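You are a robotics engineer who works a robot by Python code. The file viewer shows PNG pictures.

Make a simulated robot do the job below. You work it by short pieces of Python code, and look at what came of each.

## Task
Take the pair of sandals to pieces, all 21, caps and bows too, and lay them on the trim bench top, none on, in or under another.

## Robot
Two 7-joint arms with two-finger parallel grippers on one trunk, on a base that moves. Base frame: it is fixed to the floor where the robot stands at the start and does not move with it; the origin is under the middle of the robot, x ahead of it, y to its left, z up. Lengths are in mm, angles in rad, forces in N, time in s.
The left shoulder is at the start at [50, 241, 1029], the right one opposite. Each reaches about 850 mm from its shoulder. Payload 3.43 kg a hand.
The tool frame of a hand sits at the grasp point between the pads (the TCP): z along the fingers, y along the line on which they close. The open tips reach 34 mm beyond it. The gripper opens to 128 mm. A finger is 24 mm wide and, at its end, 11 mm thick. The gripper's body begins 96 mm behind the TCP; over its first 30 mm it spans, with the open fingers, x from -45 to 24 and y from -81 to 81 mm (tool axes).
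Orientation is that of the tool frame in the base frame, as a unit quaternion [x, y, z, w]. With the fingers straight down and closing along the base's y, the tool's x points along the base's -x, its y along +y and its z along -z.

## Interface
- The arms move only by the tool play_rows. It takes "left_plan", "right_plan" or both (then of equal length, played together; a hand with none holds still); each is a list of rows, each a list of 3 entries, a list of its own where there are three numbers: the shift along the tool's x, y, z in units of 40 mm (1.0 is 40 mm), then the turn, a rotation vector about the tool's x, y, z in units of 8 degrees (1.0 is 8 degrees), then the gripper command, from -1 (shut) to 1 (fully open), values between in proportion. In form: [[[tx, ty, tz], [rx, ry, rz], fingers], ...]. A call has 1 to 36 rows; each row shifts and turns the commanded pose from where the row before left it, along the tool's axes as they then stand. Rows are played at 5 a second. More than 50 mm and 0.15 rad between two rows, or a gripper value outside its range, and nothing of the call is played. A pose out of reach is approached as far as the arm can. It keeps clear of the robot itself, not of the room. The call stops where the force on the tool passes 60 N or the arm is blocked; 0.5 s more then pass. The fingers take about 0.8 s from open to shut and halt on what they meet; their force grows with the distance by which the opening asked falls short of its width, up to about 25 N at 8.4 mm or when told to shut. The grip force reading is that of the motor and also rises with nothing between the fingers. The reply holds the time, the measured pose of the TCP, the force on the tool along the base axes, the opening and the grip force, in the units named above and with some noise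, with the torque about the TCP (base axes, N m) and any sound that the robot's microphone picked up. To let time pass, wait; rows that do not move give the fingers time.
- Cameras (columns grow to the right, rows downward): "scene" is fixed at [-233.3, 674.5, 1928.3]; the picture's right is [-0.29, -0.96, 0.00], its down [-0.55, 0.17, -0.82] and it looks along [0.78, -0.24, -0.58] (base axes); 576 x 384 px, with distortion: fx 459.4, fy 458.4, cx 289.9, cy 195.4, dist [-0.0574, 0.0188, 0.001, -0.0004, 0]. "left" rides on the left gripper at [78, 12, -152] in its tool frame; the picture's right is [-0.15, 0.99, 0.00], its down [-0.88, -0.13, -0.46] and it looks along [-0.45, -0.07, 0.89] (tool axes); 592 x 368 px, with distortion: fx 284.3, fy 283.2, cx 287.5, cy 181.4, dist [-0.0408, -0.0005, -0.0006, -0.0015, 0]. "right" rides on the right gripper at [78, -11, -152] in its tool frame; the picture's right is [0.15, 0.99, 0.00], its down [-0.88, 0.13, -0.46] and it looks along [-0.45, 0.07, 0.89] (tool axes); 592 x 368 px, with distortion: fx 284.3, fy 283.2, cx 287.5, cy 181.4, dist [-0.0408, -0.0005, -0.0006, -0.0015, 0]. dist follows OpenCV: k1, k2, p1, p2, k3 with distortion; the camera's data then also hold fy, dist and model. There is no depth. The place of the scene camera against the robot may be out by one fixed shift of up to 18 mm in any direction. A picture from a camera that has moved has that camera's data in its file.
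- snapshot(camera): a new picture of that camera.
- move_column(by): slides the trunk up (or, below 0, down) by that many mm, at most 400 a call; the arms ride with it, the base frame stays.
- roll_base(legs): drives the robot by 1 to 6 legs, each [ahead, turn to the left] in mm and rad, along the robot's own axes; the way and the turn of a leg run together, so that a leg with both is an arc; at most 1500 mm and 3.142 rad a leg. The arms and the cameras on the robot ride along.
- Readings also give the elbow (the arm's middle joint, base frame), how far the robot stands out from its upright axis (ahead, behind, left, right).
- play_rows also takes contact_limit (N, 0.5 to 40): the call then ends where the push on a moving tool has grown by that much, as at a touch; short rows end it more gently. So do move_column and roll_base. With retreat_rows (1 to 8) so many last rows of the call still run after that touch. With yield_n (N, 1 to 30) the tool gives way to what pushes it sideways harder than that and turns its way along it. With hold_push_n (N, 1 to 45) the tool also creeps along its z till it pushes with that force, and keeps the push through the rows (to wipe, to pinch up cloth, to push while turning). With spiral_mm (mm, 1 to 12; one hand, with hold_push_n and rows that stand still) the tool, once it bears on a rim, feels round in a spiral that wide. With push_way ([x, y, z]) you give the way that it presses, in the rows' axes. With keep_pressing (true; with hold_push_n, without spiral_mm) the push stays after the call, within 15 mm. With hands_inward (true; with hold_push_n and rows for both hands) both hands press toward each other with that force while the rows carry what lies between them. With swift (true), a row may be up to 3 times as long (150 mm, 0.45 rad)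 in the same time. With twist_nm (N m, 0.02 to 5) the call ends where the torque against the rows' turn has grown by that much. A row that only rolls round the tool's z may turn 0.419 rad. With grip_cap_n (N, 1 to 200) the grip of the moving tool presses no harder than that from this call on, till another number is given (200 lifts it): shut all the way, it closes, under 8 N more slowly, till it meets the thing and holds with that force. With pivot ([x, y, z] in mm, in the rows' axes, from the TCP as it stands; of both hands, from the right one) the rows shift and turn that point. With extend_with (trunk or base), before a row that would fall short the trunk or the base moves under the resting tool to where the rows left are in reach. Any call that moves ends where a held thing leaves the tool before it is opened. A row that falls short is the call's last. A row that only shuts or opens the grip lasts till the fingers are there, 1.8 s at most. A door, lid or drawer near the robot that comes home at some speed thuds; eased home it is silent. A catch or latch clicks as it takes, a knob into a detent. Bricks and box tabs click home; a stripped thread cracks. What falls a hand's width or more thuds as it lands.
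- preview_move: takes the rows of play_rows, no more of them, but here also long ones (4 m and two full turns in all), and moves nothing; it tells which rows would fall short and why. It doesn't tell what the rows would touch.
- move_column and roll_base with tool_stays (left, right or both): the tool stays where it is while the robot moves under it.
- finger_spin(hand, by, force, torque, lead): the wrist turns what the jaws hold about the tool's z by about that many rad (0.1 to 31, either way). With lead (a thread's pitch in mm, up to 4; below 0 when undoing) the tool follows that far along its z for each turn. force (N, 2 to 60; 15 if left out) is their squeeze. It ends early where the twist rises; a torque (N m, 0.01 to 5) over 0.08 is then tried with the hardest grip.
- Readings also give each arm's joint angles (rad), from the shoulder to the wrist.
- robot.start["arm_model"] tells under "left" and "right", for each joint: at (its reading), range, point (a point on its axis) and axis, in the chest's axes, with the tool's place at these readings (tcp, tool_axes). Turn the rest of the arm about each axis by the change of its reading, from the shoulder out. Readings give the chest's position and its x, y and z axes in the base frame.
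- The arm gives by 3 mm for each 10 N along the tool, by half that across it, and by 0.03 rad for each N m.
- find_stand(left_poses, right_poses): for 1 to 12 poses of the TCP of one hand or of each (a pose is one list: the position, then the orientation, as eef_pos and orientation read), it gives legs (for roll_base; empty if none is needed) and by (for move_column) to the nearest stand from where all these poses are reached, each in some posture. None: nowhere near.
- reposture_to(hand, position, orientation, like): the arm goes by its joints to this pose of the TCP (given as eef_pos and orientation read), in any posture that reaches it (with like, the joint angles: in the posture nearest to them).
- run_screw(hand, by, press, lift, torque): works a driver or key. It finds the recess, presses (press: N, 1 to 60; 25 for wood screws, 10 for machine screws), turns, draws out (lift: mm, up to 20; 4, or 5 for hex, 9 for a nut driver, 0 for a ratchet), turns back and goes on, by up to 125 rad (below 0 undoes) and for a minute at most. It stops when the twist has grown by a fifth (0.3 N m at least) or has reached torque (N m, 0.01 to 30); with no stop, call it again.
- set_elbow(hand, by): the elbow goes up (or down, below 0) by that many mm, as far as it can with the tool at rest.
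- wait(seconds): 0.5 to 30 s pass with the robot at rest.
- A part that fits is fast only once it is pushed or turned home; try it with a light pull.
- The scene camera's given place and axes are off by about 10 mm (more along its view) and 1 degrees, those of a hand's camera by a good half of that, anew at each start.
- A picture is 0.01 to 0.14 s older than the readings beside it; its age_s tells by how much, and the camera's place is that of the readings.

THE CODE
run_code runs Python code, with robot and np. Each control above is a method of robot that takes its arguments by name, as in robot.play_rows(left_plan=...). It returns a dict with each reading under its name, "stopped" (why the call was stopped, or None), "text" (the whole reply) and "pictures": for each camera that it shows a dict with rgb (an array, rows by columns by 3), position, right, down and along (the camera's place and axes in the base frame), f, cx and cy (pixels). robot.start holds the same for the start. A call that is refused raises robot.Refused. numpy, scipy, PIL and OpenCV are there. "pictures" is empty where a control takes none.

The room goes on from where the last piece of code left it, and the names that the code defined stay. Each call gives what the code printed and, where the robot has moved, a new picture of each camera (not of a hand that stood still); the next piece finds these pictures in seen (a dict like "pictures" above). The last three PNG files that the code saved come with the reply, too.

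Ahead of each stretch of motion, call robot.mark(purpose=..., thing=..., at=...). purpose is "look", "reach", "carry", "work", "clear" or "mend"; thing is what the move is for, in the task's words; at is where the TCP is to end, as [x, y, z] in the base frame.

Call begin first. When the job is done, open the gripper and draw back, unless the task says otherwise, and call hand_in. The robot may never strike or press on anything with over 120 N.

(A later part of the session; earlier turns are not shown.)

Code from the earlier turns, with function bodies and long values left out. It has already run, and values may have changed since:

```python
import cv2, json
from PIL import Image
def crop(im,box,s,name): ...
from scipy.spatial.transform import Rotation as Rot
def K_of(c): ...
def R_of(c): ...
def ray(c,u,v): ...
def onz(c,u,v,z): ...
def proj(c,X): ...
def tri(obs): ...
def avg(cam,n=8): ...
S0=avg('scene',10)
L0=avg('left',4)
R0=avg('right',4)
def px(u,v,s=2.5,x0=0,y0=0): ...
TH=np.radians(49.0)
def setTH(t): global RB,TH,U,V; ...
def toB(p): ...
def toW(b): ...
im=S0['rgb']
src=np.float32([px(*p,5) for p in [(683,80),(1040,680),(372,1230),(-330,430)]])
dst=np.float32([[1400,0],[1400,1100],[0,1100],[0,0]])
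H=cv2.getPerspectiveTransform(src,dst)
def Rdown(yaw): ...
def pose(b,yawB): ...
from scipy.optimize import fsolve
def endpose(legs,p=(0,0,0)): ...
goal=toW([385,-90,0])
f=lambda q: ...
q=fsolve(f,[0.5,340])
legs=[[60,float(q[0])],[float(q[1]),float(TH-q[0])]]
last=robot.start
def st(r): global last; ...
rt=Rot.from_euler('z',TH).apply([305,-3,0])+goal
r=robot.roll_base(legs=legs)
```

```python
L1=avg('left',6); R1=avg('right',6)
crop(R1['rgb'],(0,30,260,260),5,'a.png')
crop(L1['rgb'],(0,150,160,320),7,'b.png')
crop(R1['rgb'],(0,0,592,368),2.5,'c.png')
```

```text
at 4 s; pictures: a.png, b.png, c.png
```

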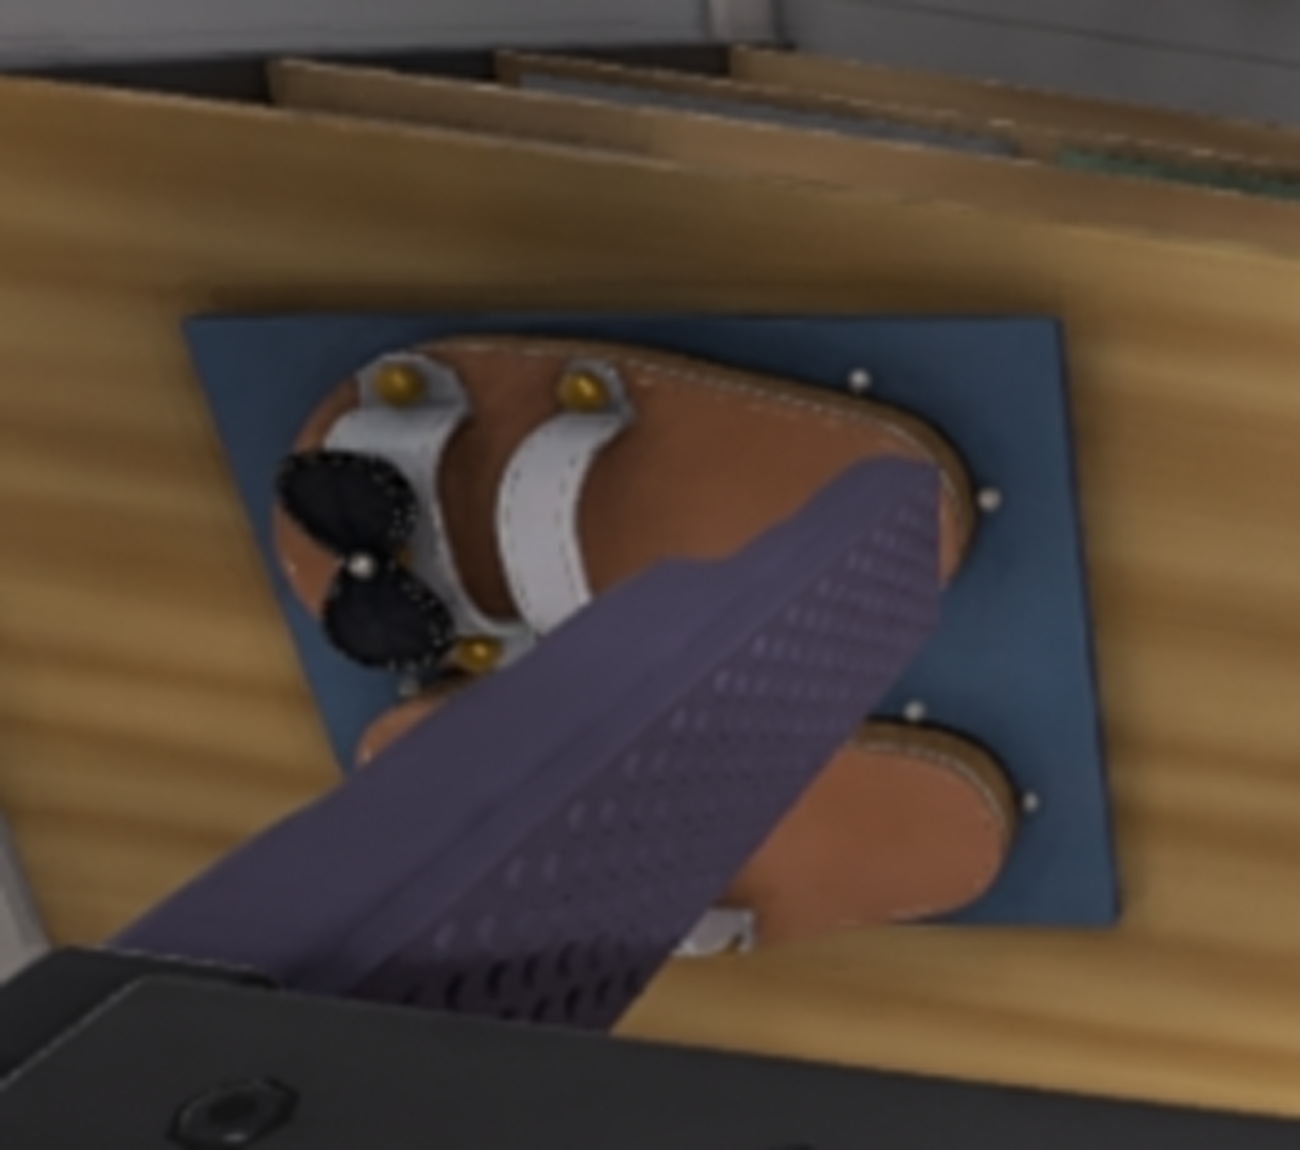

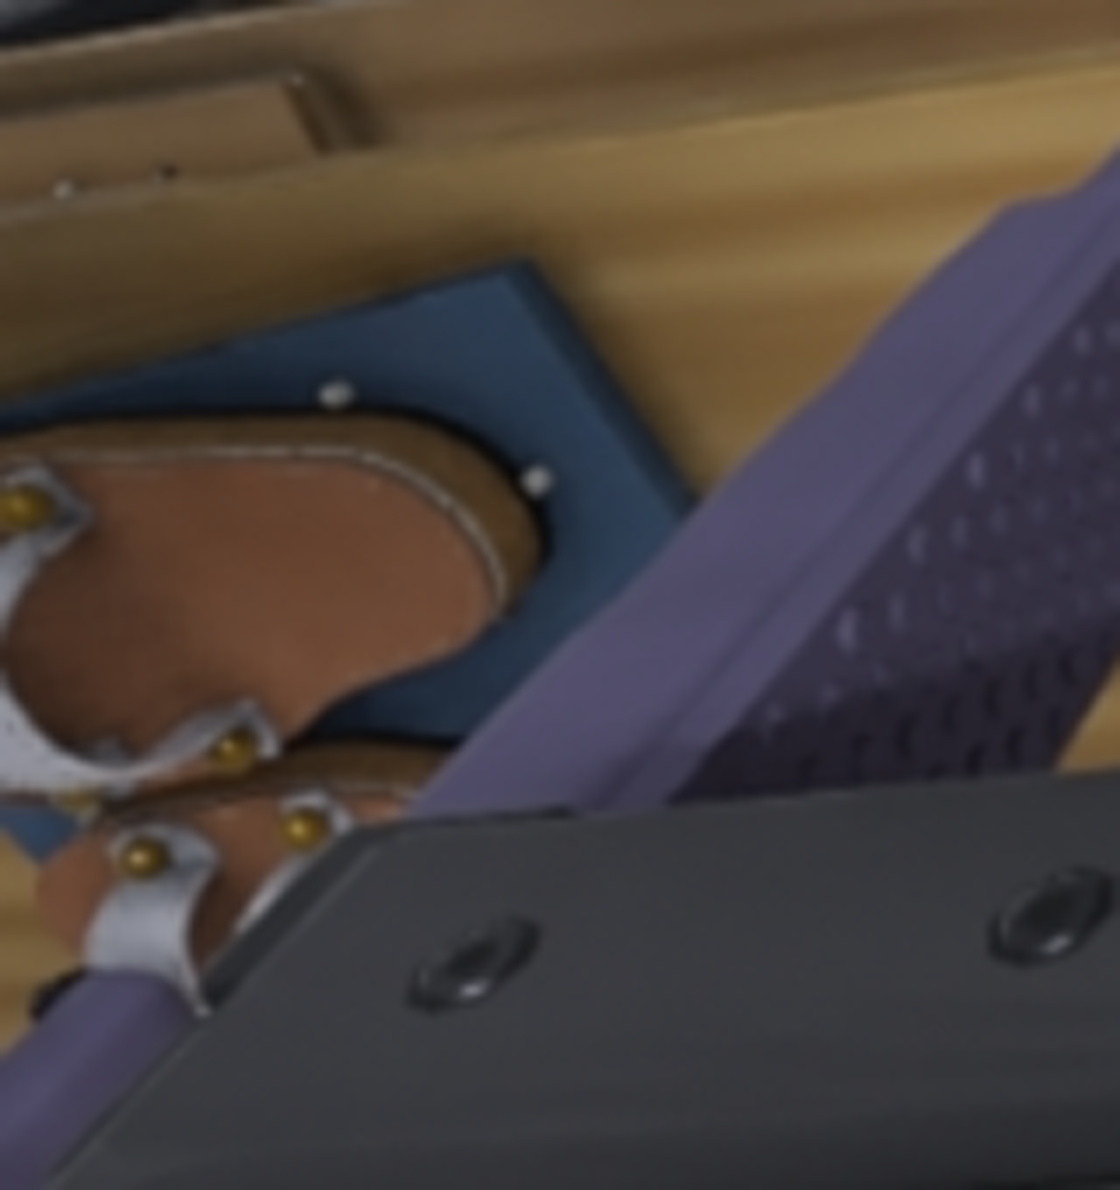

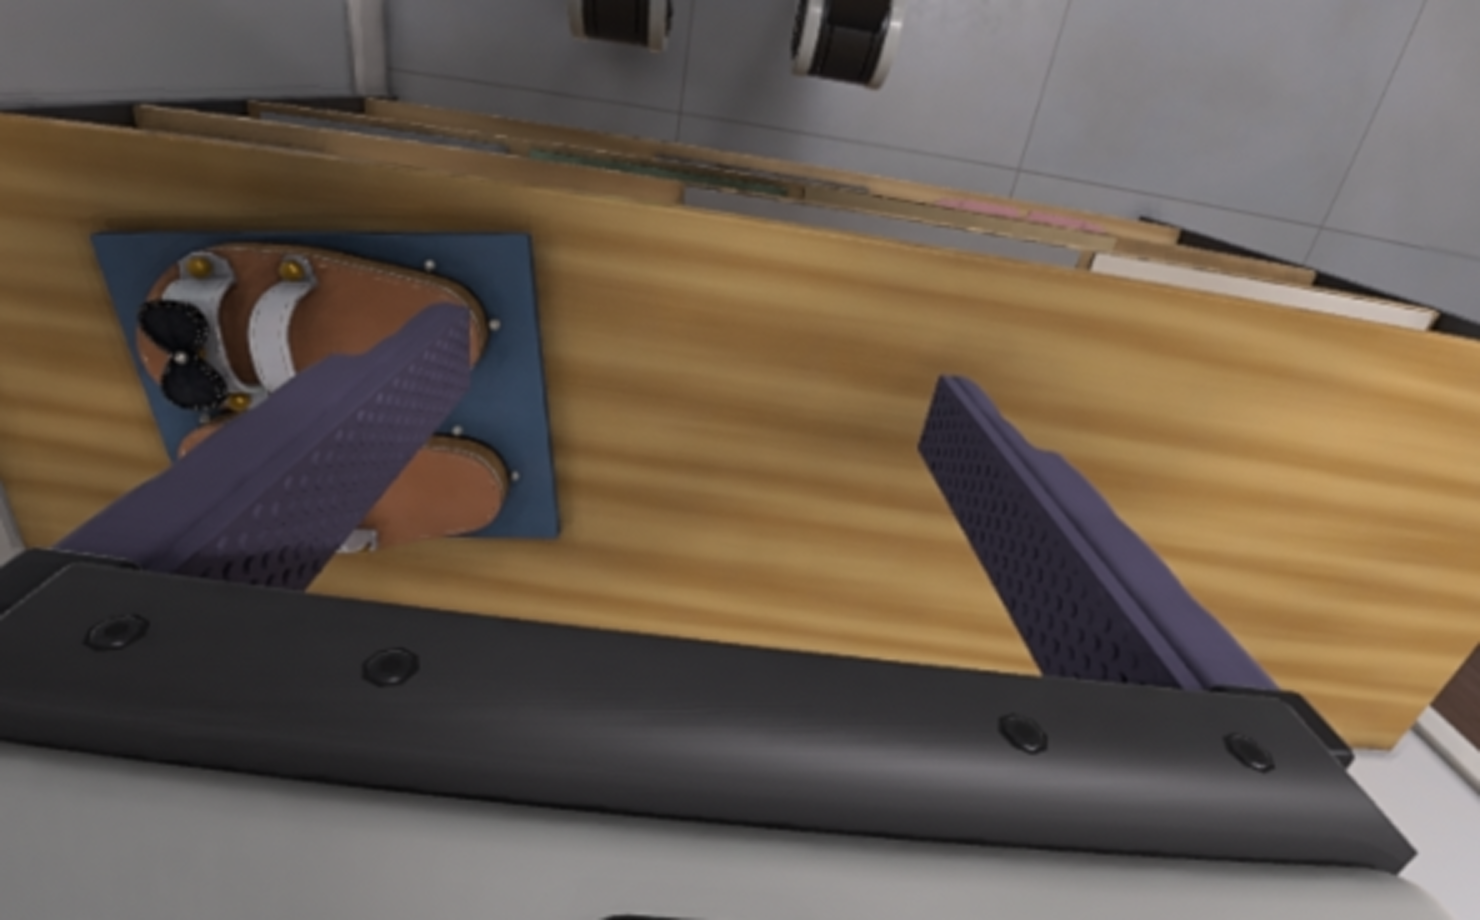

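```python
def avg(cam,n=6):
    ims=[];cs=[];rs=[]
    for i in range(n):
        r=robot.snapshot(camera=cam); c=r['pictures'][cam]; ims.append(c['rgb'].astype(float)); cs.append(c); rs.append(r)
    c=dict(cs[-1]); c['rgb']=np.clip(np.mean(ims,0),0,255).astype(np.uint8)
    for k in ['position','right','down','along']: c[k]=np.mean([x[k] for x in cs],0)
    c['cam']=cam; c['sd']=np.std([x['position'] for x in cs],0); c['rs']=[{k:v for k,v in r.items() if k!='pictures'} for r in rs]
    return c
R1b=avg('right',6); print(R1b['sd'],R1b['rs'][0]); 
S0['cam']='scene';L0['cam']=L1['cam']='left';R0['cam']=R1['cam']='right'
a=lambda u,v:(R1,*px(u,v,5,0,30)); b=lambda u,v:(L1,*px(u,v,7,0,150)); s_=lambda u,v:(S0,*px(u,v,11,215,230))
OBS={'pl_nl':[a(1057,318),b(510,265),s_(915,988)],'pin_nh':[a(990,497),b(538,480),s_(738,845)],'pin_ns':[a(859,380),b(337,393),s_(915,773)],
'NIo':[a(582,388),b(25,508),s_(998,510)],'pin_fh':[a(1030,801),s_(330,753)],'pin_fs':[a(915,710),s_(504,687)],'NTo':[a(398,383),s_(1055,372)],
'NTi':[a(478,653),s_(765,312)],'NIi':[b(233,748),s_(708,455)],'FIi':[b(303,827),s_(600,427)],'FTi':[b(145,858),s_(671,298)],
'pl_nr':[a(183,320),s_(1172,263)],'pl_fl':[a(1113,922),s_(105,797)],'pearlN':[a(362,564),s_(908,246)]}
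for k,o in OBS.items():
    X,e=tri(o); print(k,np.round(toB(X),1),e)
for h,c in (('right',R1),('left',L1)):
    p=np.array(last[h+'_eef_pos']);Rm=Rot.from_quat(last[h+'_orientation']).as_matrix()
    print(h,np.round(Rm.T@(c['position']-p),2),np.round(R_of(c)@Rm,4))
    pts=[p+Rm@np.array([x,y,34]) for y in (-64.1,64.1) for x in (12,-12)]
    print(np.round(proj(c,pts),1))
crop(R1['rgb'],(150,105,410,205),5,'a.png');crop(L1['rgb'],(150,105,410,205),5,'b.png')
```

```text
[0. 0. 0.] {'stopped': None, 'text': 'taken', 'taken': ''}
pl_nl [ 706.7 -219.8  817.2] [array([-0.6,  0.5]), array([-0.5,  2.8]), array([1.3, 1.8])]
pin_nh [ 772.  -241.5  822.4] [array([-1. ,  0.2]), array([-0.2,  2.5]), array([1. , 1.7])]
pin_ns [ 736.8 -287.7  821.3] [array([-1. ,  0.4]), array([-0.2,  2.8]), array([1.3, 1.8])]
NIo [ 746.  -370.6  848.5] [array([-1.1,  1. ]), array([0.4, 2.4]), array([1.5, 1.6])]
pin_fh [ 894.4 -222.3  828.5] [array([-0.3,  1. ]), array([0.4, 0.5])]
pin_fs [ 861.5 -267.2  827. ] [array([-0.3,  1. ]), array([0.5, 0.5])]
NTo [ 747.7 -414.7  871.3] [array([0.7, 2.7]), array([1.2, 0.3])]
NTi [ 847.  -415.1  855.9] [array([-0.5,  1.2]), array([0.5, 0.5])]
NIi [ 848.2 -381.3  827.6] [array([1.7, 0.9]), array([ 1.1, -0.2])]
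FIi [ 887.2 -384.8  821. ] [array([1.8, 0.7]), array([ 1.1, -0.3])]
FTi [ 889.7 -441.2  826.7] [array([1.9, 0.9]), array([ 1.2, -0.2])]
pl_nr [ 742.9 -500.9  847.1] [array([1.5, 2.4]), array([1.2, 0. ])]
pl_fl [ 951.5 -188.5  819.3] [array([-0. ,  0.1]), array([0. , 0.1])]
pearlN [ 802.  -424.   892.6] [array([-0.5,  2. ]), array([0.7, 0.6])]
right [  76.56  -10.3  -154.38] [[ 0.1482  0.989   0.0023]
 [-0.8806  0.133  -0.4547]
 [-0.4501  0.0654  0.8906]]
[[196.2 128.9]
 [196.  160.9]
 [377.8 155. ]
 [368.6 184.3]]
left [  76.44   11.68 -151.25] [[-1.471e-01  9.891e-01  4.000e-04]
 [-8.796e-01 -1.306e-01 -4.575e-01]
 [-4.525e-01 -6.760e-02  8.892e-01]]
[[194.4 155.6]
 [203.9 185.3]
 [378.6 129.8]
 [378.7 162.1]]
at 4 s; pictures: a.png, b.png
```

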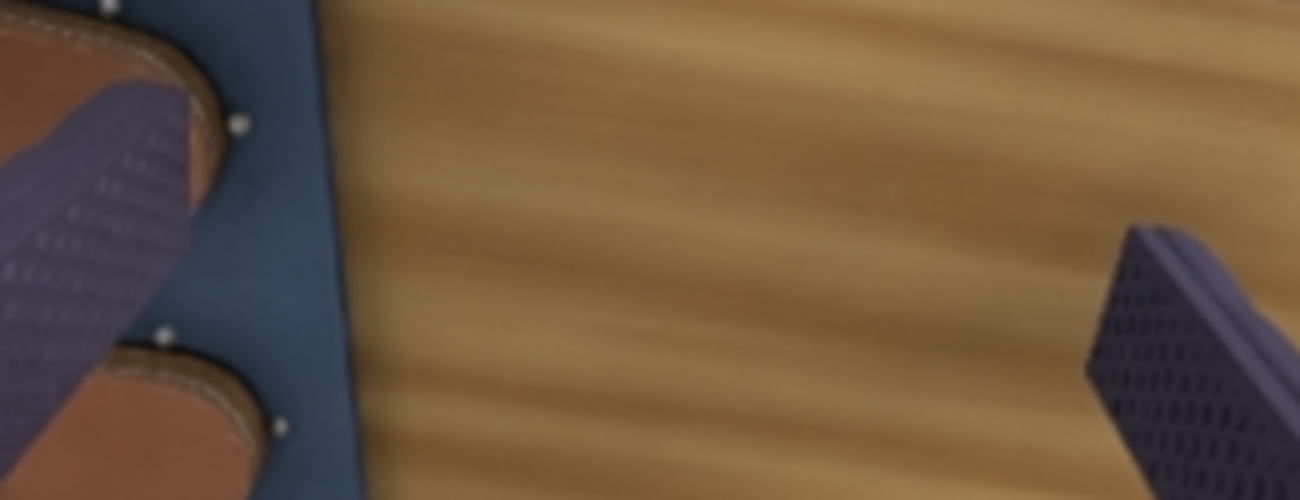

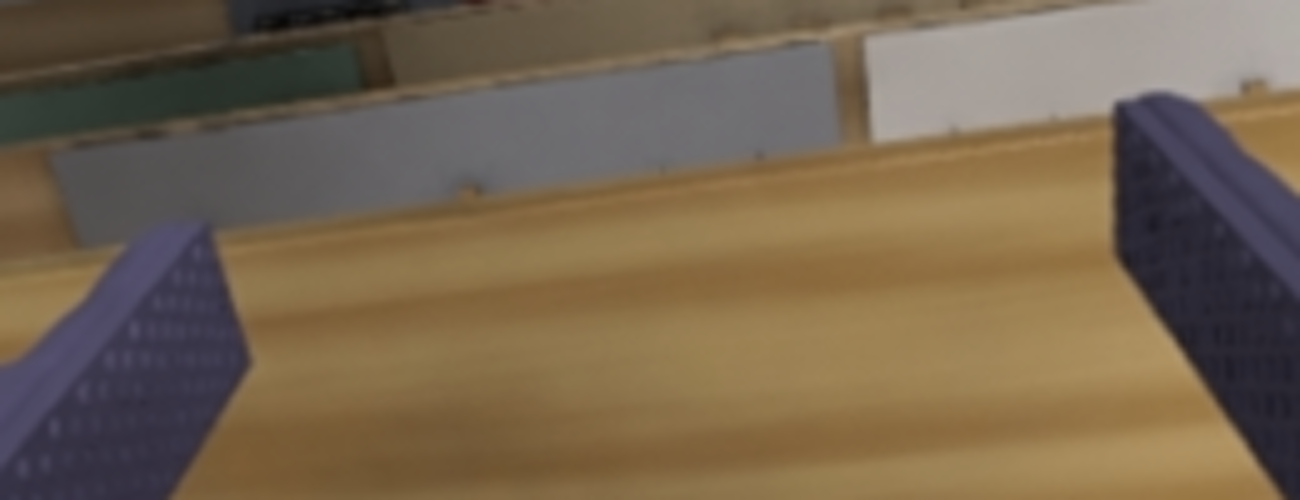

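```python
from scipy.optimize import least_squares
# nominal mounts (tool frame)
MNT={}
for h,c,sg in (('right',R1,-1),('left',L1,1)):
    Rm=Rot.from_quat(last[h+'_orientation']).as_matrix()
    Rm0=Rot.from_quat(robot.start[h+'_orientation']).as_matrix(); c0=robot.start['pictures'][h]
    Rc=Rot.from_matrix([R_of(c)@Rm,R_of(c0)@Rm0]).mean().as_matrix()
    MNT[h]=(np.array([78,-11,-152.]) if h=='right' else np.array([78,12,-152.]),Rc)
    print(h,[np.round(x['position'],1) for x in (c0,L0 if h=='left' else R0,seen[h],c)])
COR={k:np.zeros(6) for k in ('left','right','scene')}
def cor(c,C=None):
    C=COR if C is None else C
    k=C[c['cam']]; R=R_of(c); d=dict(c)
    d['position']=np.array(c['position'])+R.T@k[:3]
    Rn=Rot.from_rotvec(k[3:]).as_matrix()@R
    d['right'],d['down'],d['along']=Rn
    return d
def toolcam(h):
    c=dict(R1 if h=='right' else L1); c['position']=MNT[h][0]; c['right'],c['down'],c['along']=MNT[h][1]; c['cam']=h; return c
f5=lambda u,v:px(u,v,5,150,105)
FING=[('right',[12,-64.1,34],f5(189,92)),('right',[-12,-64.1,34],f5(190,245)),('right',[12,64.1,34],f5(1132,226)),('right',[-12,64.1,34],f5(1086,370)),
('left',[12,-64.1,34],f5(208,222)),('left',[-12,-64.1,34],f5(253,362)),('left',[12,64.1,34],f5(1115,103)),('left',[-12,64.1,34],f5(1116,255))]
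SIG={'left':[4,4,4,.008,.008,.008],'right':[4,4,4,.008,.008,.008],'scene':[9,9,14,.015,.015,.015]}
SAME=[['pl_nl','pl_nr','pl_fl'],['pin_nh','pin_ns','pin_fh','pin_fs'],['NIo','NTo','NTi','NIi','FIi','FTi']]
PTS={}
def BA(verbose=True):
    global COR,PTS
    names=list(OBS); 
    x0=np.concatenate([COR['left'],COR['right'],COR['scene']]+[PTS[n] if n in PTS else tri([(cor(c),u,v) for c,u,v in OBS[n]])[0] for n in names])
    def res(x,det=False):
        C={'left':x[:6],'right':x[6:12],'scene':x[12:18]};X=dict(zip(names,x[18:].reshape(-1,3)));r=[];cc={};D={}
        for k in C: r+=list(C[k]/SIG[k])
        for n in names:
            D[n]=[]
            for c,u,v in OBS[n]:
                if id(c) not in cc: cc[id(c)]=cor(c,C)
                e=proj(cc[id(c)],X[n])[0]-[u,v]; r+=list(e/(0.4 if c['cam']=='scene' else 0.8)); D[n].append(np.round(e,1).tolist())
        D['f']=[]
        for h,p,uv in FING:
            e=proj(cor(toolcam(h),C),p)[0]-uv; r+=list(e/1.0); D['f'].append(np.round(e,1).tolist())
        for g in SAME:
            z=np.array([X[n][2] for n in g if n in X]); r+=list((z-z.mean())/0.3)
        return (C,X,D) if det else np.array(r)
    so=least_squares(res,x0,x_scale='jac',loss='soft_l1')
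    COR,PTS,D=res(so.x,True)
    if verbose:
        for k in COR: print(k,np.round(COR[k][:3],1),np.round(np.degrees(COR[k][3:]),2))
        for n in names: print(n,np.round(toB(PTS[n]),1),D[n])
        print(D['f'])
BA()
AM=robot.start['arm_model']
def FK(h,q,r=None):
    r=last if r is None else r
    m=AM[h];R=np.eye(3);t=np.zeros(3);pts=[]
    for i in range(7):
        p=np.array(m['point'][i]);ax=np.array(m['axis'][i]);ax/=np.linalg.norm(ax)
        pts.append(R@p+t)
        Ri=Rot.from_rotvec(ax*(q[i]-m['at'][i])).as_matrix()
        t=R@(p-Ri@p)+t;R=R@Ri
    Cx=np.array(r['chest axes']).T;cp=np.array(r['chest position'])
    return cp+Cx@(R@np.array(m['tcp'])+t),Cx@R@np.array(m['tool_axes']).T,[cp+Cx@p for p in pts]
for h in('left','right'): print(FK(h,last[h+'_joint angles'])[0],last[h+'_eef_pos'])
```

```text
right [array([ 228.8,  -13.3, 1317.1]), array([ 228.8,  -13.3, 1317.1]), array([ 474.8,  382.5, 1319.2]), array([ 474.8,  382.5, 1319.2])]
left [array([ 136.3,  317.7, 1288.7]), array([ 136.3,  317.7, 1288.7]), array([ 167.2,  534.2, 1287.2]), array([ 167.2,  534.2, 1287.2])]
left [ 3.1  4.7 -1.8] [ 0.45 -0.04  0.45]
right [3.2 5.5 5.4] [ 0.06 -0.16 -0.01]
scene [ 0.6 -0.2 -0.8] [ 0.17 -0.04 -0.78]
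pl_nl [ 710.3 -210.1  827.6] [[-0.0, 0.0], [0.3, 0.1], [0.1, -0.0]]
pin_nh [ 773.3 -229.6  835.9] [[-0.1, 0.0], [-0.2, -0.1], [-0.1, 0.1]]
pin_ns [ 738.4 -273.9  835.9] [[-0.1, -0.0], [-0.1, 0.1], [-0.0, 0.1]]
NIo [ 744.8 -349.6  868.4] [[0.2, 0.3], [-0.4, -0.2], [0.0, 0.0]]
pin_fh [ 893.9 -213.6  835.9] [[-0.1, 0.2], [0.0, 0.1]]
pin_fs [ 860.4 -256.7  835.9] [[0.1, -0.0], [0.0, -0.1]]
NTo [ 751.1 -409.5  868.4] [[-0.1, 0.2], [0.1, 0.1]]
NTi [ 842.9 -398.   868.4] [[-0.3, -0.4], [-0.3, 0.1]]
NIi [ 832.2 -336.7  868.4] [[0.2, -0.3], [-0.0, -0.1]]
FIi [ 865.8 -333.9  868.4] [[0.1, 0.5], [0.1, 0.1]]
FTi [ 871.2 -392.9  868.4] [[0.0, 0.0], [0.0, -0.0]]
pl_nr [ 751.5 -510.6  827.6] [[-0.0, 0.0], [0.0, 0.0]]
pl_fl [ 949.8 -180.1  827.6] [[0.3, -0.4], [-0.1, -0.2]]
pearlN [ 795.9 -401.1  910.6] [[0.0, -0.1], [-0.0, -0.0]]
[[0.2, -1.1], [0.2, 1.7], [-0.0, -0.7], [-0.3, 1.1], [-0.0, -0.5], [0.3, 1.1], [-0.1, -1.0], [-0.1, 0.6]]
[ 226.22677978  583.91271412 1134.72715381] [226.4, 583.5, 1135.8]
[ 517.37760188  446.86567455 1164.47635133] [517.9, 446.8, 1164.9]
at 4 s; pictures: none, as the robot has not moved
```

```python
from scipy.spatial.transform import Slerp
def RBo(yaw,tilt=0,roll=0):   # degrees, bench frame -> world rotation matrix
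    return RB@Rot.from_euler('z',yaw,degrees=True).as_matrix()@Rot.from_euler('y',-tilt,degrees=True).as_matrix()@np.diag([-1.,1,-1])@Rot.from_euler('z',roll,degrees=True).as_matrix()
def meas(h,r=None):
    r=last if r is None else r
    return np.array(r[h+'_eef_pos']),Rot.from_quat(r[h+'_orientation']).as_matrix()
CMD={h:[*meas(h),128.] for h in ('left','right')}
def g2c(g): return float(np.clip(g/64.-1,-1,1))
def sample(start,wps,step=40.,ang=0.13,n=None):
    """wps: (posB, R, gap[, step]); straight pieces; returns list of (p,R,gap) in world"""
    out=[];p0,R0_,g0=start
    for w in wps:
        p1=p0 if w[0] is None else toW(w[0]);R1_=R0_ if w[1] is None else w[1];g1=g0 if w[2] is None else w[2]
        stp=w[3] if len(w)>3 else step
        rv=Rot.from_matrix(R0_.T@R1_).as_rotvec()
        k=max(1,int(np.ceil(max(np.linalg.norm(p1-p0)/stp,np.linalg.norm(rv)/ang)-1e-6))) if stp>0 else int(-stp)
        for i in range(1,k+1):
            t=i/k; out.append((p0+(p1-p0)*t,R0_@Rot.from_rotvec(rv*t).as_matrix(),g0+(g1-g0)*t))
        p0,R0_,g0=p1,R1_,g1
    return out
def torows(start,S):
    rows=[];p,R,_=start
    for p1,R1_,g in S:
        rows.append([[float(x) for x in R.T@(p1-p)/40],[float(x) for x in np.degrees(Rot.from_matrix(R.T@R1_).as_rotvec())/8],g2c(g)])
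        p,R=p1,R1_
    return rows
def simik(h,S,q=None,r=None):
    q=np.array((last if r is None else r)[h+'_joint angles']) if q is None else np.array(q);rg=np.array(AM[h]['range']);out=[]
    for p,R,_ in S:
        for it in range(30):
            pc,Rc,pts=FK(h,q,r);e=np.r_[(p-pc)/1000,Rot.from_matrix(R@Rc.T).as_rotvec()*0.3]
            if np.linalg.norm(e)<3e-4:break
            J=np.zeros((6,7))
            for i in range(7):
                d=q.copy();d[i]+=1e-4;p2,R2,_=FK(h,d,r);J[:,i]=np.r_[(p2-pc)/1000,Rot.from_matrix(R2@Rc.T).as_rotvec()*0.3]/1e-4
            dq=J.T@np.linalg.solve(J@J.T+1e-4*np.eye(6),e*min(1,0.02/np.linalg.norm(e)))
            q=np.clip(q+dq,rg[:,0],rg[:,1])
        out.append((q.copy(),np.linalg.norm(e)*1000,toB(pts[3])))
    return out
def show(h,S,k=4,q=None):
    o=simik(h,S,q)
    for i in list(range(k-1,len(o)-1,k))+[len(o)-1]: print('  ',i,np.round(toB(S[i][0])),np.round(o[i][0],2),round(o[i][1],1),np.round(o[i][2]))
    return o[-1][0]
YS=7.5
SR=sample(CMD['right'],[([800,-340,1010],RBo(YS),128),([796,-401,930],None,None),([960,-377,895],None,None),([950,-540,855],None,None),([745,-410,895],None,None),([720,-540,855],None,None)])
show('right',SR,3); print(robot.preview_move(right_plan=torows(CMD['right'],SR))['text'])
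for yaw,roll in ((-70,0),(-70,90),(-70,-90)):
    Rh=RBo(yaw,45,roll)
    SL=sample(CMD['left'],[(np.array([785,-290,863])-toB(Rh[:,2])*34+[0,40,50],Rh,0),(np.array([785,-290,863])-toB(Rh[:,2])*34,Rh,0),(np.array([905,-275,863])-toB(Rh[:,2])*34,Rh,0)])
    print(yaw,roll);show('left',SL,5); print(robot.preview_move(left_plan=torows(CMD['left'],SL))['text'])
```

```text
2 [ 724. -184. 1107.] [ 2.26  0.44 -1.4   1.58 -0.9   1.98 -1.86] 0.0 [ 644. -443. 1212.]
   5 [ 769. -278. 1049.] [ 2.11  0.71 -1.44  1.69 -1.07  1.97 -2.12] 0.0 [ 634. -515. 1158.]
   8 [ 799. -360.  983.] [ 1.99  0.93 -1.5   1.75 -1.24  1.92 -2.39] 0.3 [ 607. -564. 1110.]
   11 [ 829. -396.  923.] [ 1.87  0.99 -1.56  1.7  -1.37  1.81 -2.54] 0.0 [ 601. -577. 1083.]
   14 [ 927. -382.  902.] [ 1.8   0.71 -1.6   1.25 -1.45  1.75 -2.73] 0.0 [ 664. -516. 1083.]
   17 [ 956. -442.  879.] [ 1.76  0.71 -1.62  1.02 -1.49  1.71 -2.96] 0.2 [ 667. -515. 1073.]
   20 [ 950. -540.  855.] [ 1.7   0.8  -1.6   0.86 -1.55  1.68 -3.  ] 64.0 [ 651. -537. 1057.]
   23 [ 862. -484.  872.] [ 1.74  1.07 -1.55  1.5  -1.5   1.74 -2.84] 0.0 [ 586. -591. 1056.]
   26 [ 774. -429.  889.] [ 1.79  1.22 -1.51  1.94 -1.4   1.79 -2.53] 0.0 [ 546. -612. 1057.]
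   29 [ 732. -475.  875.] [ 1.78  1.43 -1.52  2.04 -1.42  1.79 -2.64] 0.0 [ 485. -632. 1042.]
   31 [ 720. -540.  855.] [ 1.75  1.57 -1.54  1.97 -1.49  1.76 -2.87] 0.0 [ 442. -638. 1032.]
right hand would fall short: row 19, 20, 21 (row 19: joint 7 at its end (1 is at the shoulder); short by 8.0 mm and 0.0 rad; another posture of the arm reaches the last pose; with extend_with the robot looks for a place from which the rows are in reach)
-70 0
   4 [ 655.   59. 1065.] [ 0.    2.39  0.85  2.15 -0.51  1.31 -2.56] 0.1 [ 436.  355. 1265.]
   9 [ 722. -100.  994.] [-0.57  2.57  1.17  2.18 -1.01  0.77 -2.5 ] 20.3 [ 575.  308. 1251.]
   14 [ 777. -247.  912.] [-1.15  2.57  1.38  1.99 -1.76  0.66 -2.44] 173.9 [ 672.  307. 1134.]
   19 [ 897. -252.  887.] [-1.15  2.57  1.3   1.63 -1.42  0.56 -2.95] 239.3 [ 673.  307. 1133.]
left hand would fall short: row 9, 10, 11, 12, 13, 14, 15, 16 (row 9: the arm would meet the other arm; short by 12.0 mm and 0.035 rad; another posture of the arm reaches the last pose; with extend_with the robot looks for a place from which the rows are in reach)
-70 90
   4 [ 630.  117. 1091.] [ 0.1   2.33  0.89  2.13 -0.58  1.58 -2.73] 0.0 [ 413.  369. 1252.]
   9 [ 673.   16. 1045.] [-0.16  2.44  1.12  2.28 -0.81  1.16 -3.  ] 0.3 [ 472.  341. 1271.]
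   14 [ 716.  -86. 1000.] [-0.96  2.55  1.66  2.3  -1.47  1.21 -3.  ] 44.1 [ 642.  310. 1184.]
   19 [ 759. -187.  955.] [-1.05  2.57  1.4   2.12 -1.66  0.74 -3.  ] 274.4 [ 660.  306. 1160.]
   24 [ 807. -264.  887.] [-0.92  2.57  0.87  1.92 -1.75  0.04 -3.  ] 426.0 [ 646.  310. 1178.]
   27 [ 897. -252.  887.] [-0.88  2.57  0.7   1.73 -2.58 -0.13 -2.98] 302.6 [ 639.  312. 1186.]
left hand would fall short: row 15, 16, 17, 18, 19, 20, 21, 22, 23, 24, 25, 26, 27, 28 (row 15: joint 1, 2, 7 at its end (1 is at the shoulder); short by 25.0 mm and 0.14 rad; another posture of the arm reaches the last pose; with extend_with the robot looks for a place from which the rows are in reach)
-70 -90
   4 [ 655.   59. 1065.] [ 0.02  2.45  0.71  2.08 -0.35  1.32 -2.19] 0.0 [ 434.  342. 1275.]
   9 [ 722. -100.  994.] [-0.57  2.57  1.1   2.1  -0.75  0.75 -1.66] 20.4 [ 576.  308. 1250.]
   14 [ 777. -247.  912.] [-1.13  2.57  1.31  1.99 -1.74  0.59 -0.84] 173.1 [ 670.  307. 1140.]
   19 [ 897. -252.  887.] [-1.15  2.57  1.3   1.63 -1.42  0.56 -1.38] 239.3 [ 673.  307. 1133.]
left hand would fall short: row 10, 11, 12, 13, 14, 15, 16, 20 (row 10: the arm would meet the other arm; short by 37.0 mm and 0.07 rad; another posture of the arm reaches the last pose; with extend_with the robot looks for a place from which the rows are in reach)
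at 4 s; pictures: scene
```

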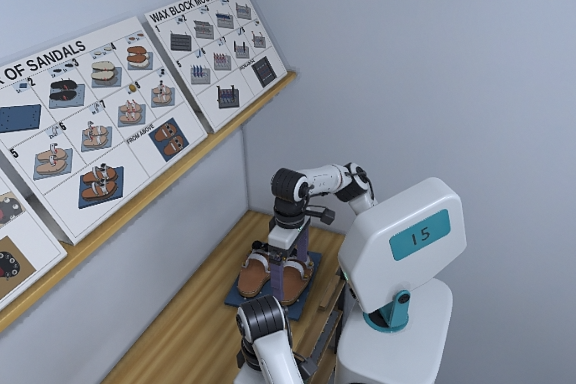

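```python
def ikswivel(h,p,R,sw,q0=None,r=None):
    # sw: 0 = elbow up, 90 = outward, 180 = down
    r=last if r is None else r
    rg=np.array(AM[h]['range']);sg=1 if h=='left' else -1
    S=FK(h,AM[h]['at'],r)[2][1];W=p-R[:,2]*236;n=(W-S)/np.linalg.norm(W-S)
    up=np.array([0,0,1.])-n*n[2];up/=np.linalg.norm(up);out=sg*np.cross(up,n)
    e=up*np.cos(np.radians(sw))+out*np.sin(np.radians(sw));t=np.cross(n,e)
    def f(q):
        pc,Rc,pts=FK(h,q,r);d=pts[3]-S;d=d-n*(d@n);d/=np.linalg.norm(d)
        return np.r_[(p-pc),Rot.from_matrix(R@Rc.T).as_rotvec()*300,(d-e)*100]
    best=None
    for g in ([q0] if q0 is not None else [[2.2,0.5,-2.0,1.5,-0.8,1.3,0],[2.2,0.5,2.0,1.5,0.8,1.3,0],[1.2,0.5,-1,1.5,-1,1.3,0],[1.2,0.5,1,1.5,1,1.3,0],[0.5,0.3,0,1.5,0,-0.5,0]]):
        so=least_squares(f,np.clip(g,rg[:,0]+1e-3,rg[:,1]-1e-3),bounds=(rg[:,0],rg[:,1]),max_nfev=60)
        if best is None or so.cost<best.cost-1e-3: best=so
    return best.x,np.sqrt(2*best.cost),toB(FK(h,best.x,r)[2][3])
RR=RBo(YS-180)
for b in ([796,-401,930],[745,-410,895],[960,-377,895],[950,-540,855],[720,-540,855]):
    for sw in (20,40):
        q,e,el=ikswivel('right',toW(b),RR,sw,[2.2,0.5,-2.0,1.5,-0.8,1.3,0]);print(b,sw,np.round(q,2),round(e,1),np.round(el))
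for roll in (180,90,-90):
  Rh=RBo(-70,45,roll)
  for tip in ([785,-290,863],[905,-275,863]):
    for sw in (60,100,140):
        q,e,el=ikswivel('left',toW(tip)-34*Rh[:,2],Rh,sw,[1.2,0.5,1,1.5,1,1.0,0]);print(roll,tip,sw,np.round(q,2),round(e,1),np.round(el))
```

```text
[796, -401, 930] 20 [ 2.64  0.71 -2.57  1.78 -0.89  1.39  0.46] 59.7 [ 555. -521. 1232.]
[796, -401, 930] 40 [ 2.65  0.77 -2.57  1.8  -0.93  1.38  0.45] 29.4 [ 547. -537. 1221.]
[745, -410, 895] 20 [ 2.67  0.84 -2.57  2.   -1.01  1.37  0.6 ] 72.4 [ 535. -552. 1211.]
[745, -410, 895] 40 [ 2.68  0.92 -2.57  2.02 -1.06  1.39  0.59] 43.4 [ 525. -569. 1195.]
[960, -377, 895] 20 [ 2.17  0.34 -2.57  0.99 -0.69  1.39  0.13] 30.2 [ 676. -422. 1181.]
[960, -377, 895] 40 [ 2.19  0.4  -2.57  1.04 -0.7   1.35  0.12] 0.0 [ 670. -437. 1182.]
[950, -540, 855] 20 [ 1.75  0.42 -2.57  0.14 -0.64  1.69 -0.47] 31.5 [ 710. -443. 1062.]
[950, -540, 855] 40 [ 2.06  0.62 -2.57  0.82 -0.81  1.4  -0.2 ] 9.2 [ 659. -500. 1133.]
[720, -540, 855] 20 [ 2.6   1.21 -2.57  1.81 -1.28  1.61  0.3 ] 107.1 [ 500. -614. 1122.]
[720, -540, 855] 40 [ 2.63  1.28 -2.57  1.85 -1.32  1.63  0.29] 80.1 [ 486. -622. 1105.]
180 [785, -290, 863] 60 [ 2.02  0.12 -1.91  1.85 -1.73  0.51  0.75] 0.0 [ 705.  171. 1157.]
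180 [785, -290, 863] 100 [ 1.47  0.16 -1.39  1.85 -1.99  1.05  0.52] 0.0 [ 731.  185. 1001.]
180 [785, -290, 863] 140 [ 0.97 -0.06 -0.93  1.85 -2.31  1.52  0.21] 0.0 [685. 120. 864.]
180 [905, -275, 863] 60 [ 1.95  0.1  -1.99  1.43 -1.08  0.49 -0.07] 0.0 [ 715.  166. 1133.]
180 [905, -275, 863] 100 [ 1.5   0.15 -1.39  1.43 -1.71  0.94  0.06] 0.0 [ 732.  181. 1009.]
180 [905, -275, 863] 140 [ 1.1  -0.05 -0.83  1.43 -2.16  1.37 -0.12] 0.0 [705. 124. 900.]
90 [785, -290, 863] 60 [ 1.72 -0.4   2.57  0.03  1.38  1.55  0.61] 218.8 [ 712.   43. 1054.]
90 [785, -290, 863] 100 [ 1.64 -0.4   2.57  0.03  1.4   1.5   0.55] 212.1 [ 713.   43. 1031.]
90 [785, -290, 863] 140 [ 1.57 -0.4   2.57  0.03  1.42  1.45  0.48] 221.2 [ 713.   43. 1010.]
90 [905, -275, 863] 60 [ 1.73 -0.4   2.57  0.03  1.3   1.4   0.63] 125.3 [ 712.   43. 1056.]
90 [905, -275, 863] 100 [ 1.65 -0.4   2.57  0.03  1.32  1.34  0.57] 116.2 [ 713.   43. 1034.]
90 [905, -275, 863] 140 [ 1.58 -0.4   2.57  0.03  1.35  1.28  0.5 ] 125.5 [ 713.   43. 1013.]
-90 [785, -290, 863] 60 [ 2.02  0.12 -1.91  1.85 -1.73  0.51 -0.82] 0.0 [ 705.  171. 1157.]
-90 [785, -290, 863] 100 [ 1.47  0.16 -1.39  1.85 -1.99  1.05 -1.05] 0.0 [ 731.  185. 1001.]
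-90 [785, -290, 863] 140 [ 0.97 -0.06 -0.93  1.85 -2.31  1.52 -1.37] 0.0 [685. 120. 864.]
-90 [905, -275, 863] 60 [ 1.95  0.1  -1.99  1.43 -1.08  0.49 -1.64] 0.0 [ 715.  166. 1133.]
-90 [905, -275, 863] 100 [ 1.5   0.15 -1.39  1.43 -1.71  0.94 -1.51] 0.0 [ 732.  182. 1009.]
-90 [905, -275, 863] 140 [ 1.1  -0.05 -0.83  1.43 -2.16  1.37 -1.69] 0.0 [705. 124. 899.]
at 4 s; pictures: none, as the robot has not moved
```

```python
def rshift(dz=0,du=0,dv=0):
    r=dict(last); r['chest position']=np.array(last['chest position'])+toW([du,dv,dz]); return r
def scan(h,p,R,r,g,sws):
    out=[];q=g
    for sw in sws:
        q,e,el=ikswivel(h,p,R,sw,q,r)
        if e<1: out.append((sw,q.copy(),el))
    return out
for dz in (100,200):
  r=rshift(dz)
  for tilt in (0,12):
    RR=RBo(YS,tilt,180)
    for b in ([796,-401,940],[745,-410,920],[960,-377,895],[900,-540,855],[720,-540,855],[700,-430,855]):
        o=scan('right',toW(b),RR,r,[1.2,0.9,-1.3,1.8,-1.2,1.7,0],range(100,185,10))
        print(dz,tilt,b,(o[-1][0],np.round(o[-1][1],2),np.round(o[-1][2])) if o else None)
```

```text
100 0 [796, -401, 940] (110, array([ 1.17,  1.04, -0.9 ,  1.92, -1.66,  1.93,  0.66]), array([ 584., -588., 1072.]))
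100 0 [745, -410, 920] (110, array([ 0.91,  1.15, -0.69,  2.12, -1.66,  1.92,  0.7 ]), array([ 541., -606., 1055.]))
100 0 [960, -377, 895] (140, array([ 1.13,  0.42, -0.58,  1.11, -2.36,  2.  ,  0.17]), array([ 689., -445., 1019.]))
100 0 [900, -540, 855] (140, array([ 0.87,  0.71, -0.32,  1.22, -2.37,  1.97, -0.13]), array([ 618., -526.,  988.]))
100 0 [720, -540, 855] (120, array([ 0.02,  1.09,  0.21,  1.99, -1.95,  1.95,  0.16]), array([ 445., -604.,  987.]))
100 0 [700, -430, 855] (120, array([ 0.21,  1.04, -0.11,  2.26, -1.92,  1.99,  0.57]), array([ 476., -594.,  976.]))
100 12 [796, -401, 940] (120, array([ 0.81,  1.03, -0.48,  2.11, -1.85,  1.93,  0.64]), array([ 557., -588., 1024.]))
100 12 [745, -410, 920] (120, array([ 0.48,  1.09, -0.2 ,  2.29, -1.85,  1.92,  0.66]), array([ 508., -601., 1006.]))
100 12 [960, -377, 895] (150, array([ 0.92,  0.41, -0.35,  1.41, -2.53,  1.97,  0.15]), array([ 663., -447.,  969.]))
100 12 [900, -540, 855] (160, array([ 0.66,  0.54,  0.11,  1.45, -2.64,  1.97, -0.28]), array([ 600., -490.,  930.]))
100 12 [720, -540, 855] (110, array([ 2.67,  1.98, -2.57,  2.12, -1.89,  1.61,  0.17]), array([ 387., -617., 1019.]))
100 12 [700, -430, 855] (130, array([-0.06,  0.87,  0.21,  2.41, -2.12,  1.96,  0.42]), array([ 430., -567.,  929.]))
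200 0 [796, -401, 940] (120, array([ 0.68,  0.91, -0.59,  1.92, -2.  ,  1.91,  0.54]), array([ 562., -565., 1083.]))
200 0 [745, -410, 920] (120, array([ 0.4 ,  0.96, -0.39,  2.09, -2.03,  1.91,  0.56]), array([ 512., -578., 1066.]))
200 0 [960, -377, 895] (160, array([ 0.89,  0.24, -0.25,  1.05, -2.78,  1.9 , -0.04]), array([ 670., -397., 1053.]))
200 0 [900, -540, 855] (160, array([ 0.69,  0.46,  0.02,  1.11, -2.79,  1.85, -0.36]), array([ 615., -467., 1027.]))
200 0 [720, -540, 855] (140, array([-0.02,  0.67,  0.28,  1.89, -2.43,  1.97, -0.14]), array([ 438., -525.,  988.]))
200 0 [700, -430, 855] (130, array([-0.03,  0.77, -0.06,  2.15, -2.31,  1.91,  0.33]), array([ 435., -544., 1004.]))
200 12 [796, -401, 940] (140, array([ 0.34,  0.68, -0.14,  2.1 , -2.33,  2.  ,  0.35]), array([ 523., -521., 1006.]))
200 12 [745, -410, 920] (140, array([ 0.1 ,  0.68,  0.02,  2.26, -2.36,  1.99,  0.32]), array([ 466., -522.,  989.]))
200 12 [960, -377, 895] (160, array([ 0.71,  0.29, -0.19,  1.35, -2.76,  1.8 , -0.  ]), array([ 633., -412., 1015.]))
200 12 [900, -540, 855] (170, array([ 0.53,  0.37,  0.27,  1.35, -2.86,  1.78, -0.45]), array([ 585., -445.,  990.]))
200 12 [720, -540, 855] None
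200 12 [700, -430, 855] (160, array([-0.16,  0.27,  0.3 ,  2.29, -2.73,  1.97, -0.16]), array([ 394., -416.,  931.]))
at 4 s; pictures: none, as the robot has not moved
```

```python
Sc=cor(S0);Rc=cor(R1);Lc=cor(L1)
for z in (818,):
    print('S',[np.round(toB(onz(Sc,*px(*p),z))) for p in [(879,594),(622,523),(750,558),(700,957),(255,957),(440,738)]])
    print('R',[np.round(toB(onz(Rc,*px(*p),z))) for p in [(2,116),(680,208),(1478,342),(1395,748),(1478,640),(22,548),(2,490)]])
    print('L',[np.round(toB(onz(Lc,*p,z))) for p in [(577,106),(300,140),(2,182)]])
def stance(u,v,hd,dz=0):
    r=dict(last); p=toW([u,v,1028+dz]); r['chest position']=p
    r['chest axes']=Rot.from_euler('z',TH+np.radians(hd)).as_matrix().T; return r
RC=RBo(YS-180);RS=RBo(YS-90);RS0=RBo(-90)
keys=[('bowN',[796,-401,945],RC),('NTo',[751,-410,900],RC),('NIo',[745,-350,900],RC),('FTo',[962,-381,900],RC),('FIo',[954,-322,900],RC),('cap1',[790,-535,852],RC),('cap8',[950,-535,852],RC),('bow',[715,-540,852],RC),
('soleN',[785,-330,885],RS),('soleF',[905,-315,885],RS),('c11',[725,-65,852],RS0),('c13',[955,-35,852],RS0),('c21',[725,190,852],RS0),('c23',[955,220,852],RS0),('str',[735,395,880],RBo(-150))]
for (u,v,hd,dz) in [(393,65,22,30)]:
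    r=stance(u,v,hd,dz)
    for n,b,R in keys:
        for sw in (85,):
            q,e,el=ikswivel('right',toW(b),R,sw,[1.5,0.7,-1.5,1.6,-1.5,1.6,0],r);print(n,sw,np.round(q,2),round(e,1),np.round(el))
    for tip in ([785,-290,863],[905,-275,863]):
      for yaw,tilt,roll in ((-55,55,180),(-50,60,180),(-60,50,180)):
        Rh=RBo(yaw,tilt,roll)
        q,e,el=ikswivel('left',toW(tip)-34*Rh[:,2],Rh,70,[1.5,0.1,-1.5,1.2,-1.5,0.6,0],r);print(tip,yaw,tilt,np.round(q,2),round(e,1),np.round(el))
```

```text
S [array([ 684., -647.,  818.]), array([1117., -650.,  818.]), array([ 893., -649.,  818.]), array([673.,  -2., 818.]), array([1110.,  196.,  818.]), array([1113., -149.,  818.])]
R [array([ 682., -564.,  818.]), array([ 680., -112.,  818.]), array([679., 508., 818.]), array([1108.,  717.,  818.]), array([956., 712., 818.]), array([1044., -653.,  818.]), array([ 984., -652.,  818.])]
L [array([682., 712., 818.]), array([681., 229., 818.]), array([ 683., -360.,  818.])]
bowN 85 [ 1.1   2.17 -0.97  1.88 -1.26  1.68  0.06] 0.0 [ 500. -438. 1141.]
NTo 85 [ 1.28  2.3  -1.21  2.02 -1.34  1.61  0.01] 0.0 [ 452. -434. 1120.]
NIo 85 [ 1.27  2.28 -1.16  2.21 -1.3   1.6   0.22] 0.0 [ 457. -435. 1122.]
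FTo 85 [ 2.68  1.45 -2.57  1.29 -1.49  1.73  0.04] 15.3 [ 679. -410. 1095.]
FIo 85 [ 2.69  1.44 -2.57  1.49 -1.46  1.72  0.24] 12.5 [ 679. -409. 1097.]
cap1 85 [ 1.37  2.12 -1.42  1.5  -1.46  1.56 -0.36] 0.0 [ 502. -448. 1090.]
cap8 85 [ 2.52  1.48 -2.57  0.77 -1.48  1.6  -0.49] 2.5 [ 679. -411. 1081.]
bow 85 [ 1.41  2.34 -1.47  1.66 -1.46  1.55 -0.43] 0.0 [ 434. -433. 1092.]
soleN 85 [ 1.24  2.12 -1.15  2.15 -1.36  1.58 -1.25] 0.0 [ 507. -445. 1113.]
soleF 85 [ 0.64  1.78 -0.59  1.76 -1.4   1.6  -1.24] 0.0 [ 627. -430. 1110.]
c11 85 [ 1.96  1.22 -1.84  2.51 -1.39  1.53  0.08] 12.2 [ 745. -360. 1100.]
c13 85 [ 1.76  0.95 -1.74  1.67 -1.46  1.55 -0.48] 0.0 [ 799. -292. 1092.]
c21 85 [ 1.69  0.29 -1.59  1.91 -1.46  1.54  0.44] 0.0 [ 834.  -90. 1094.]
c23 85 [ 1.66  0.16 -1.64  0.97 -1.47  1.58 -0.38] 0.0 [ 826.  -52. 1084.]
str 85 [ 1.71 -0.4  -1.56  0.84 -1.45  1.62  1.1 ] 1.8 [ 732.   92. 1097.]
[785, -290, 863] -55 55 [ 1.59 -0.4  -1.71  1.59 -2.37  0.64  1.07] 87.6 [ 659.  282. 1061.]
[785, -290, 863] -50 60 [ 1.53 -0.4  -1.73  1.63 -2.6   0.7   1.25] 90.4 [ 658.  282. 1042.]
[785, -290, 863] -60 50 [ 1.64 -0.4  -1.69  1.54 -2.12  0.6   0.83] 88.9 [ 658.  282. 1075.]
[905, -275, 863] -55 55 [ 1.58 -0.4  -1.72  1.3  -2.09  0.47  0.71] 93.6 [ 659.  282. 1059.]
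[905, -275, 863] -50 60 [ 1.54 -0.4  -1.74  1.34 -2.4   0.49  1.  ] 91.0 [ 658.  282. 1046.]
[905, -275, 863] -60 50 [ 1.62 -0.4  -1.71  1.26 -1.8   0.49  0.41] 100.1 [ 658.  282. 1069.]
at 4 s; pictures: none, as the robot has not moved
```

```python
# ledge check
t=ray(Sc,*px(683,80,5));o=Sc['position'];tb=toB(t);ob=toB(o);Ptop=ob+tb*(1108-ob[0])/tb[0]
t=toB(ray(Sc,*px(1040,680,5)));print('board top',np.round(Ptop),'bottom',np.round(ob+t*(Ptop[1]-ob[1])/t[1]))
r=stance(447,-90,0,0)
RD=RBo(0)
for n,b in [('cap',[700,-125,890]),('cap',[792,-65,890]),('bow',[746,-125,960]),('cap',[910,-50,890]),('pl',[985,-15,880]),('pl',[985,-150,880]),('pl',[1010,-200,852]),('pl',[1040,-380,852])]:
    q,e,el=ikswivel('right',toW(b),RD,70,[1.9,0.4,-1.7,1.6,-1.2,1.6,-2],r);print(n,b,np.round(q,2),round(e,1),np.round(el))
for tip,yaw,tilt in (([785,-320,843],-82.5,60),([905,-305,843],-82.5,60),([745,-45,833],-90,60),([862,-30,833],-90,60),([760,30,980],-82.5,60)):
    Rh=RBo(yaw,tilt,180)
    q,e,el=ikswivel('left',toW(tip)-34*Rh[:,2],Rh,70,[1.5,0.4,-1.5,1.6,-1.5,0.6,0],r);print(tip,np.round(q,2),round(e,1),np.round(el))
qpre=q
for b in ([745,-55,880],[862,-40,880],[745,205,852],[745,465,852],[862,215,852],[862,470,852]):
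    q,e,el=ikswivel('left',toW(b),RBo(90),75,[1.5,0.4,-1.5,1.6,-1.5,1.6,0],r);print(b,np.round(q,2),round(e,1),np.round(el))
q0=np.array(last['left_joint angles'])
for t in np.linspace(0,1,9):
    p,R,pts=FK('left',q0+(qpre-q0)*t,r);print(round(t,2),np.round(toB(p)),np.round(toB(R[:,2]),2),np.round(toB(pts[3])),np.round(toB(pts[5])))
def ortho(c,z,box,res=4):
    u0,u1,v0,v1=box
    vs=np.arange(v1,v0,-1/res);us=np.arange(u1,u0,-1/res)
    VV,UU=np.meshgrid(vs,us);X=np.stack([UU,VV,np.full_like(UU,z)],-1).reshape(-1,3)@RB.T
    Y=(X-c['position'])@R_of(c).T;x=Y[:,0]/Y[:,2];y=Y[:,1]/Y[:,2];r2=x*x+y*y;k1,k2,p1,p2,k3=c['dist']
    f=1+k1*r2+k2*r2*r2;xd=x*f+2*p1*x*y+p2*(r2+2*x*x);yd=y*f+p1*(r2+2*y*y)+2*p2*x*y
    mx=(xd*c['f']+c['cx']).reshape(UU.shape).astype(np.float32);my=(yd*c['fy']+c['cy']).reshape(UU.shape).astype(np.float32)
    return cv2.remap(c['rgb'],mx,my,cv2.INTER_CUBIC)
def orthoshow(c,z,box,name,res=4,tick=20,gain=1.0,marks=()):
    im=np.clip(ortho(c,z,box,res)*gain,0,255).astype(np.uint8).copy();u0,u1,v0,v1=box
    for v in range(int(np.ceil(v0/tick))*tick,int(v1),tick):
        x=int((v1-v)*res);cv2.putText(im,str(v),(x-16,12),0,0.42,(255,255,0),1)
        for u in range(int(np.ceil(u0/tick))*tick,int(u1),tick):
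            y=int((u1-u)*res);cv2.drawMarker(im,(x,y),(0,255,255),0,7,1)
    for u in range(int(np.ceil(u0/tick))*tick,int(u1),tick): cv2.putText(im,str(u),(0,int((u1-u)*res)+4),0,0.42,(255,255,0),1)
    for m in marks: cv2.drawMarker(im,(int((v1-m[1])*res),int((u1-m[0])*res)),(255,0,0),1,12,1)
    Image.fromarray(im).save(name)
orthoshow(Sc,858,(690,1010,-530,-170),'a.png',3.5);orthoshow(Rc,858,(690,1010,-530,-170),'b.png',3.5,gain=1.3)
```

```text
board top [1108. -210. 1673.] bottom [ 953. -210. 1398.]
cap [700, -125, 890] [ 2.05  0.34 -1.6   2.23 -1.12  1.41 -1.3 ] 0.0 [ 762. -416. 1166.]
cap [792, -65, 890] [ 2.    0.17 -1.68  1.81 -1.17  1.45 -1.55] 0.0 [ 779. -364. 1154.]
bow [746, -125, 960] [ 2.15  0.37 -1.56  2.   -0.99  1.55 -1.52] 0.0 [ 744. -426. 1190.]
cap [910, -50, 890] [ 1.93  0.04 -1.75  1.3  -1.18  1.52 -1.93] 0.0 [ 789. -325. 1135.]
pl [985, -15, 880] [ 1.83 -0.24 -1.79  0.68 -1.19  1.6  -2.24] 0.0 [ 784. -238. 1101.]
pl [985, -150, 880] [ 1.91  0.21 -1.85  1.19 -1.19  1.52 -2.22] 0.0 [ 788. -377. 1125.]
pl [1010, -200, 852] [ 1.86  0.29 -1.9   1.16 -1.22  1.48 -2.34] 0.0 [ 788. -402. 1110.]
pl [1040, -380, 852] [ 1.89  0.57 -2.    1.05 -1.21  1.49 -2.73] 0.0 [ 758. -482. 1104.]
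[785, -320, 843] [ 1.78  0.18 -1.92  2.03 -2.58  0.36  1.22] 0.0 [ 800.  189. 1086.]
[905, -305, 843] [ 1.74  0.22 -1.94  1.66 -1.13  0.2  -0.31] 0.0 [ 800.  202. 1074.]
[745, -45, 833] [ 2.16  1.17 -2.48  2.4  -0.53  0.39 -1.35] 0.0 [ 615.  432. 1087.]
[862, -30, 833] [ 1.92  1.01 -2.21  1.96 -0.32  0.64 -1.51] 0.0 [ 668.  405. 1078.]
[760, 30, 980] [ 2.88  1.36 -2.57  2.3  -0.51  0.89 -0.86] 37.9 [ 533.  452. 1096.]
[745, -55, 880] [ 1.95  0.37 -1.61  2.12 -1.21  1.47  0.15] 0.0 [ 772.  243. 1138.]
[862, -40, 880] [ 1.93  0.38 -1.72  1.75 -1.24  1.5  -0.23] 0.0 [ 774.  247. 1130.]
[745, 205, 852] [ 2.71  1.22 -2.57  2.39 -1.26  1.42 -0.6 ] 1.3 [ 561.  438. 1128.]
[745, 465, 852] [ 0.66  1.95 -0.74  1.83 -1.29  1.45 -1.58] 0.0 [ 447.  444. 1118.]
[862, 215, 852] [ 2.22  1.05 -2.17  1.95 -1.29  1.44 -0.79] 0.0 [ 638.  412. 1121.]
[862, 470, 852] [ 2.51  1.29 -2.57  1.4  -1.34  1.54 -1.58] 7.0 [ 567.  446. 1095.]
0.0 [ 660.  215. 1135.] [ 0. -0. -1.] [ 458.  386. 1228.] [ 660.  216. 1371.]
0.12 [ 668.  239. 1112.] [ 0.1  -0.24 -0.97] [ 417.  410. 1179.] [ 644.  295. 1340.]
0.25 [ 684.  244. 1087.] [ 0.18 -0.47 -0.86] [ 403.  431. 1124.] [ 640.  354. 1291.]
0.38 [ 708.  227. 1066.] [ 0.22 -0.65 -0.72] [ 413.  447. 1074.] [ 656.  382. 1237.]
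0.5 [ 731.  191. 1054.] [ 0.19 -0.79 -0.59] [ 441.  456. 1039.] [ 686.  376. 1193.]
0.62 [ 748.  143. 1047.] [ 0.13 -0.86 -0.5 ] [ 478.  461. 1026.] [ 718.  346. 1165.]
0.75 [ 757.   96. 1039.] [ 0.07 -0.88 -0.46] [ 512.  461. 1034.] [ 741.  304. 1149.]
0.88 [ 760.   60. 1024.] [ 0.04 -0.87 -0.48] [ 532.  458. 1060.] [ 750.  266. 1139.]
1.0 [ 767.   46. 1004.] [ 0.09 -0.84 -0.53] [ 533.  452. 1096.] [ 747.  245. 1129.]
at 4 s; pictures: a.png, b.png
```

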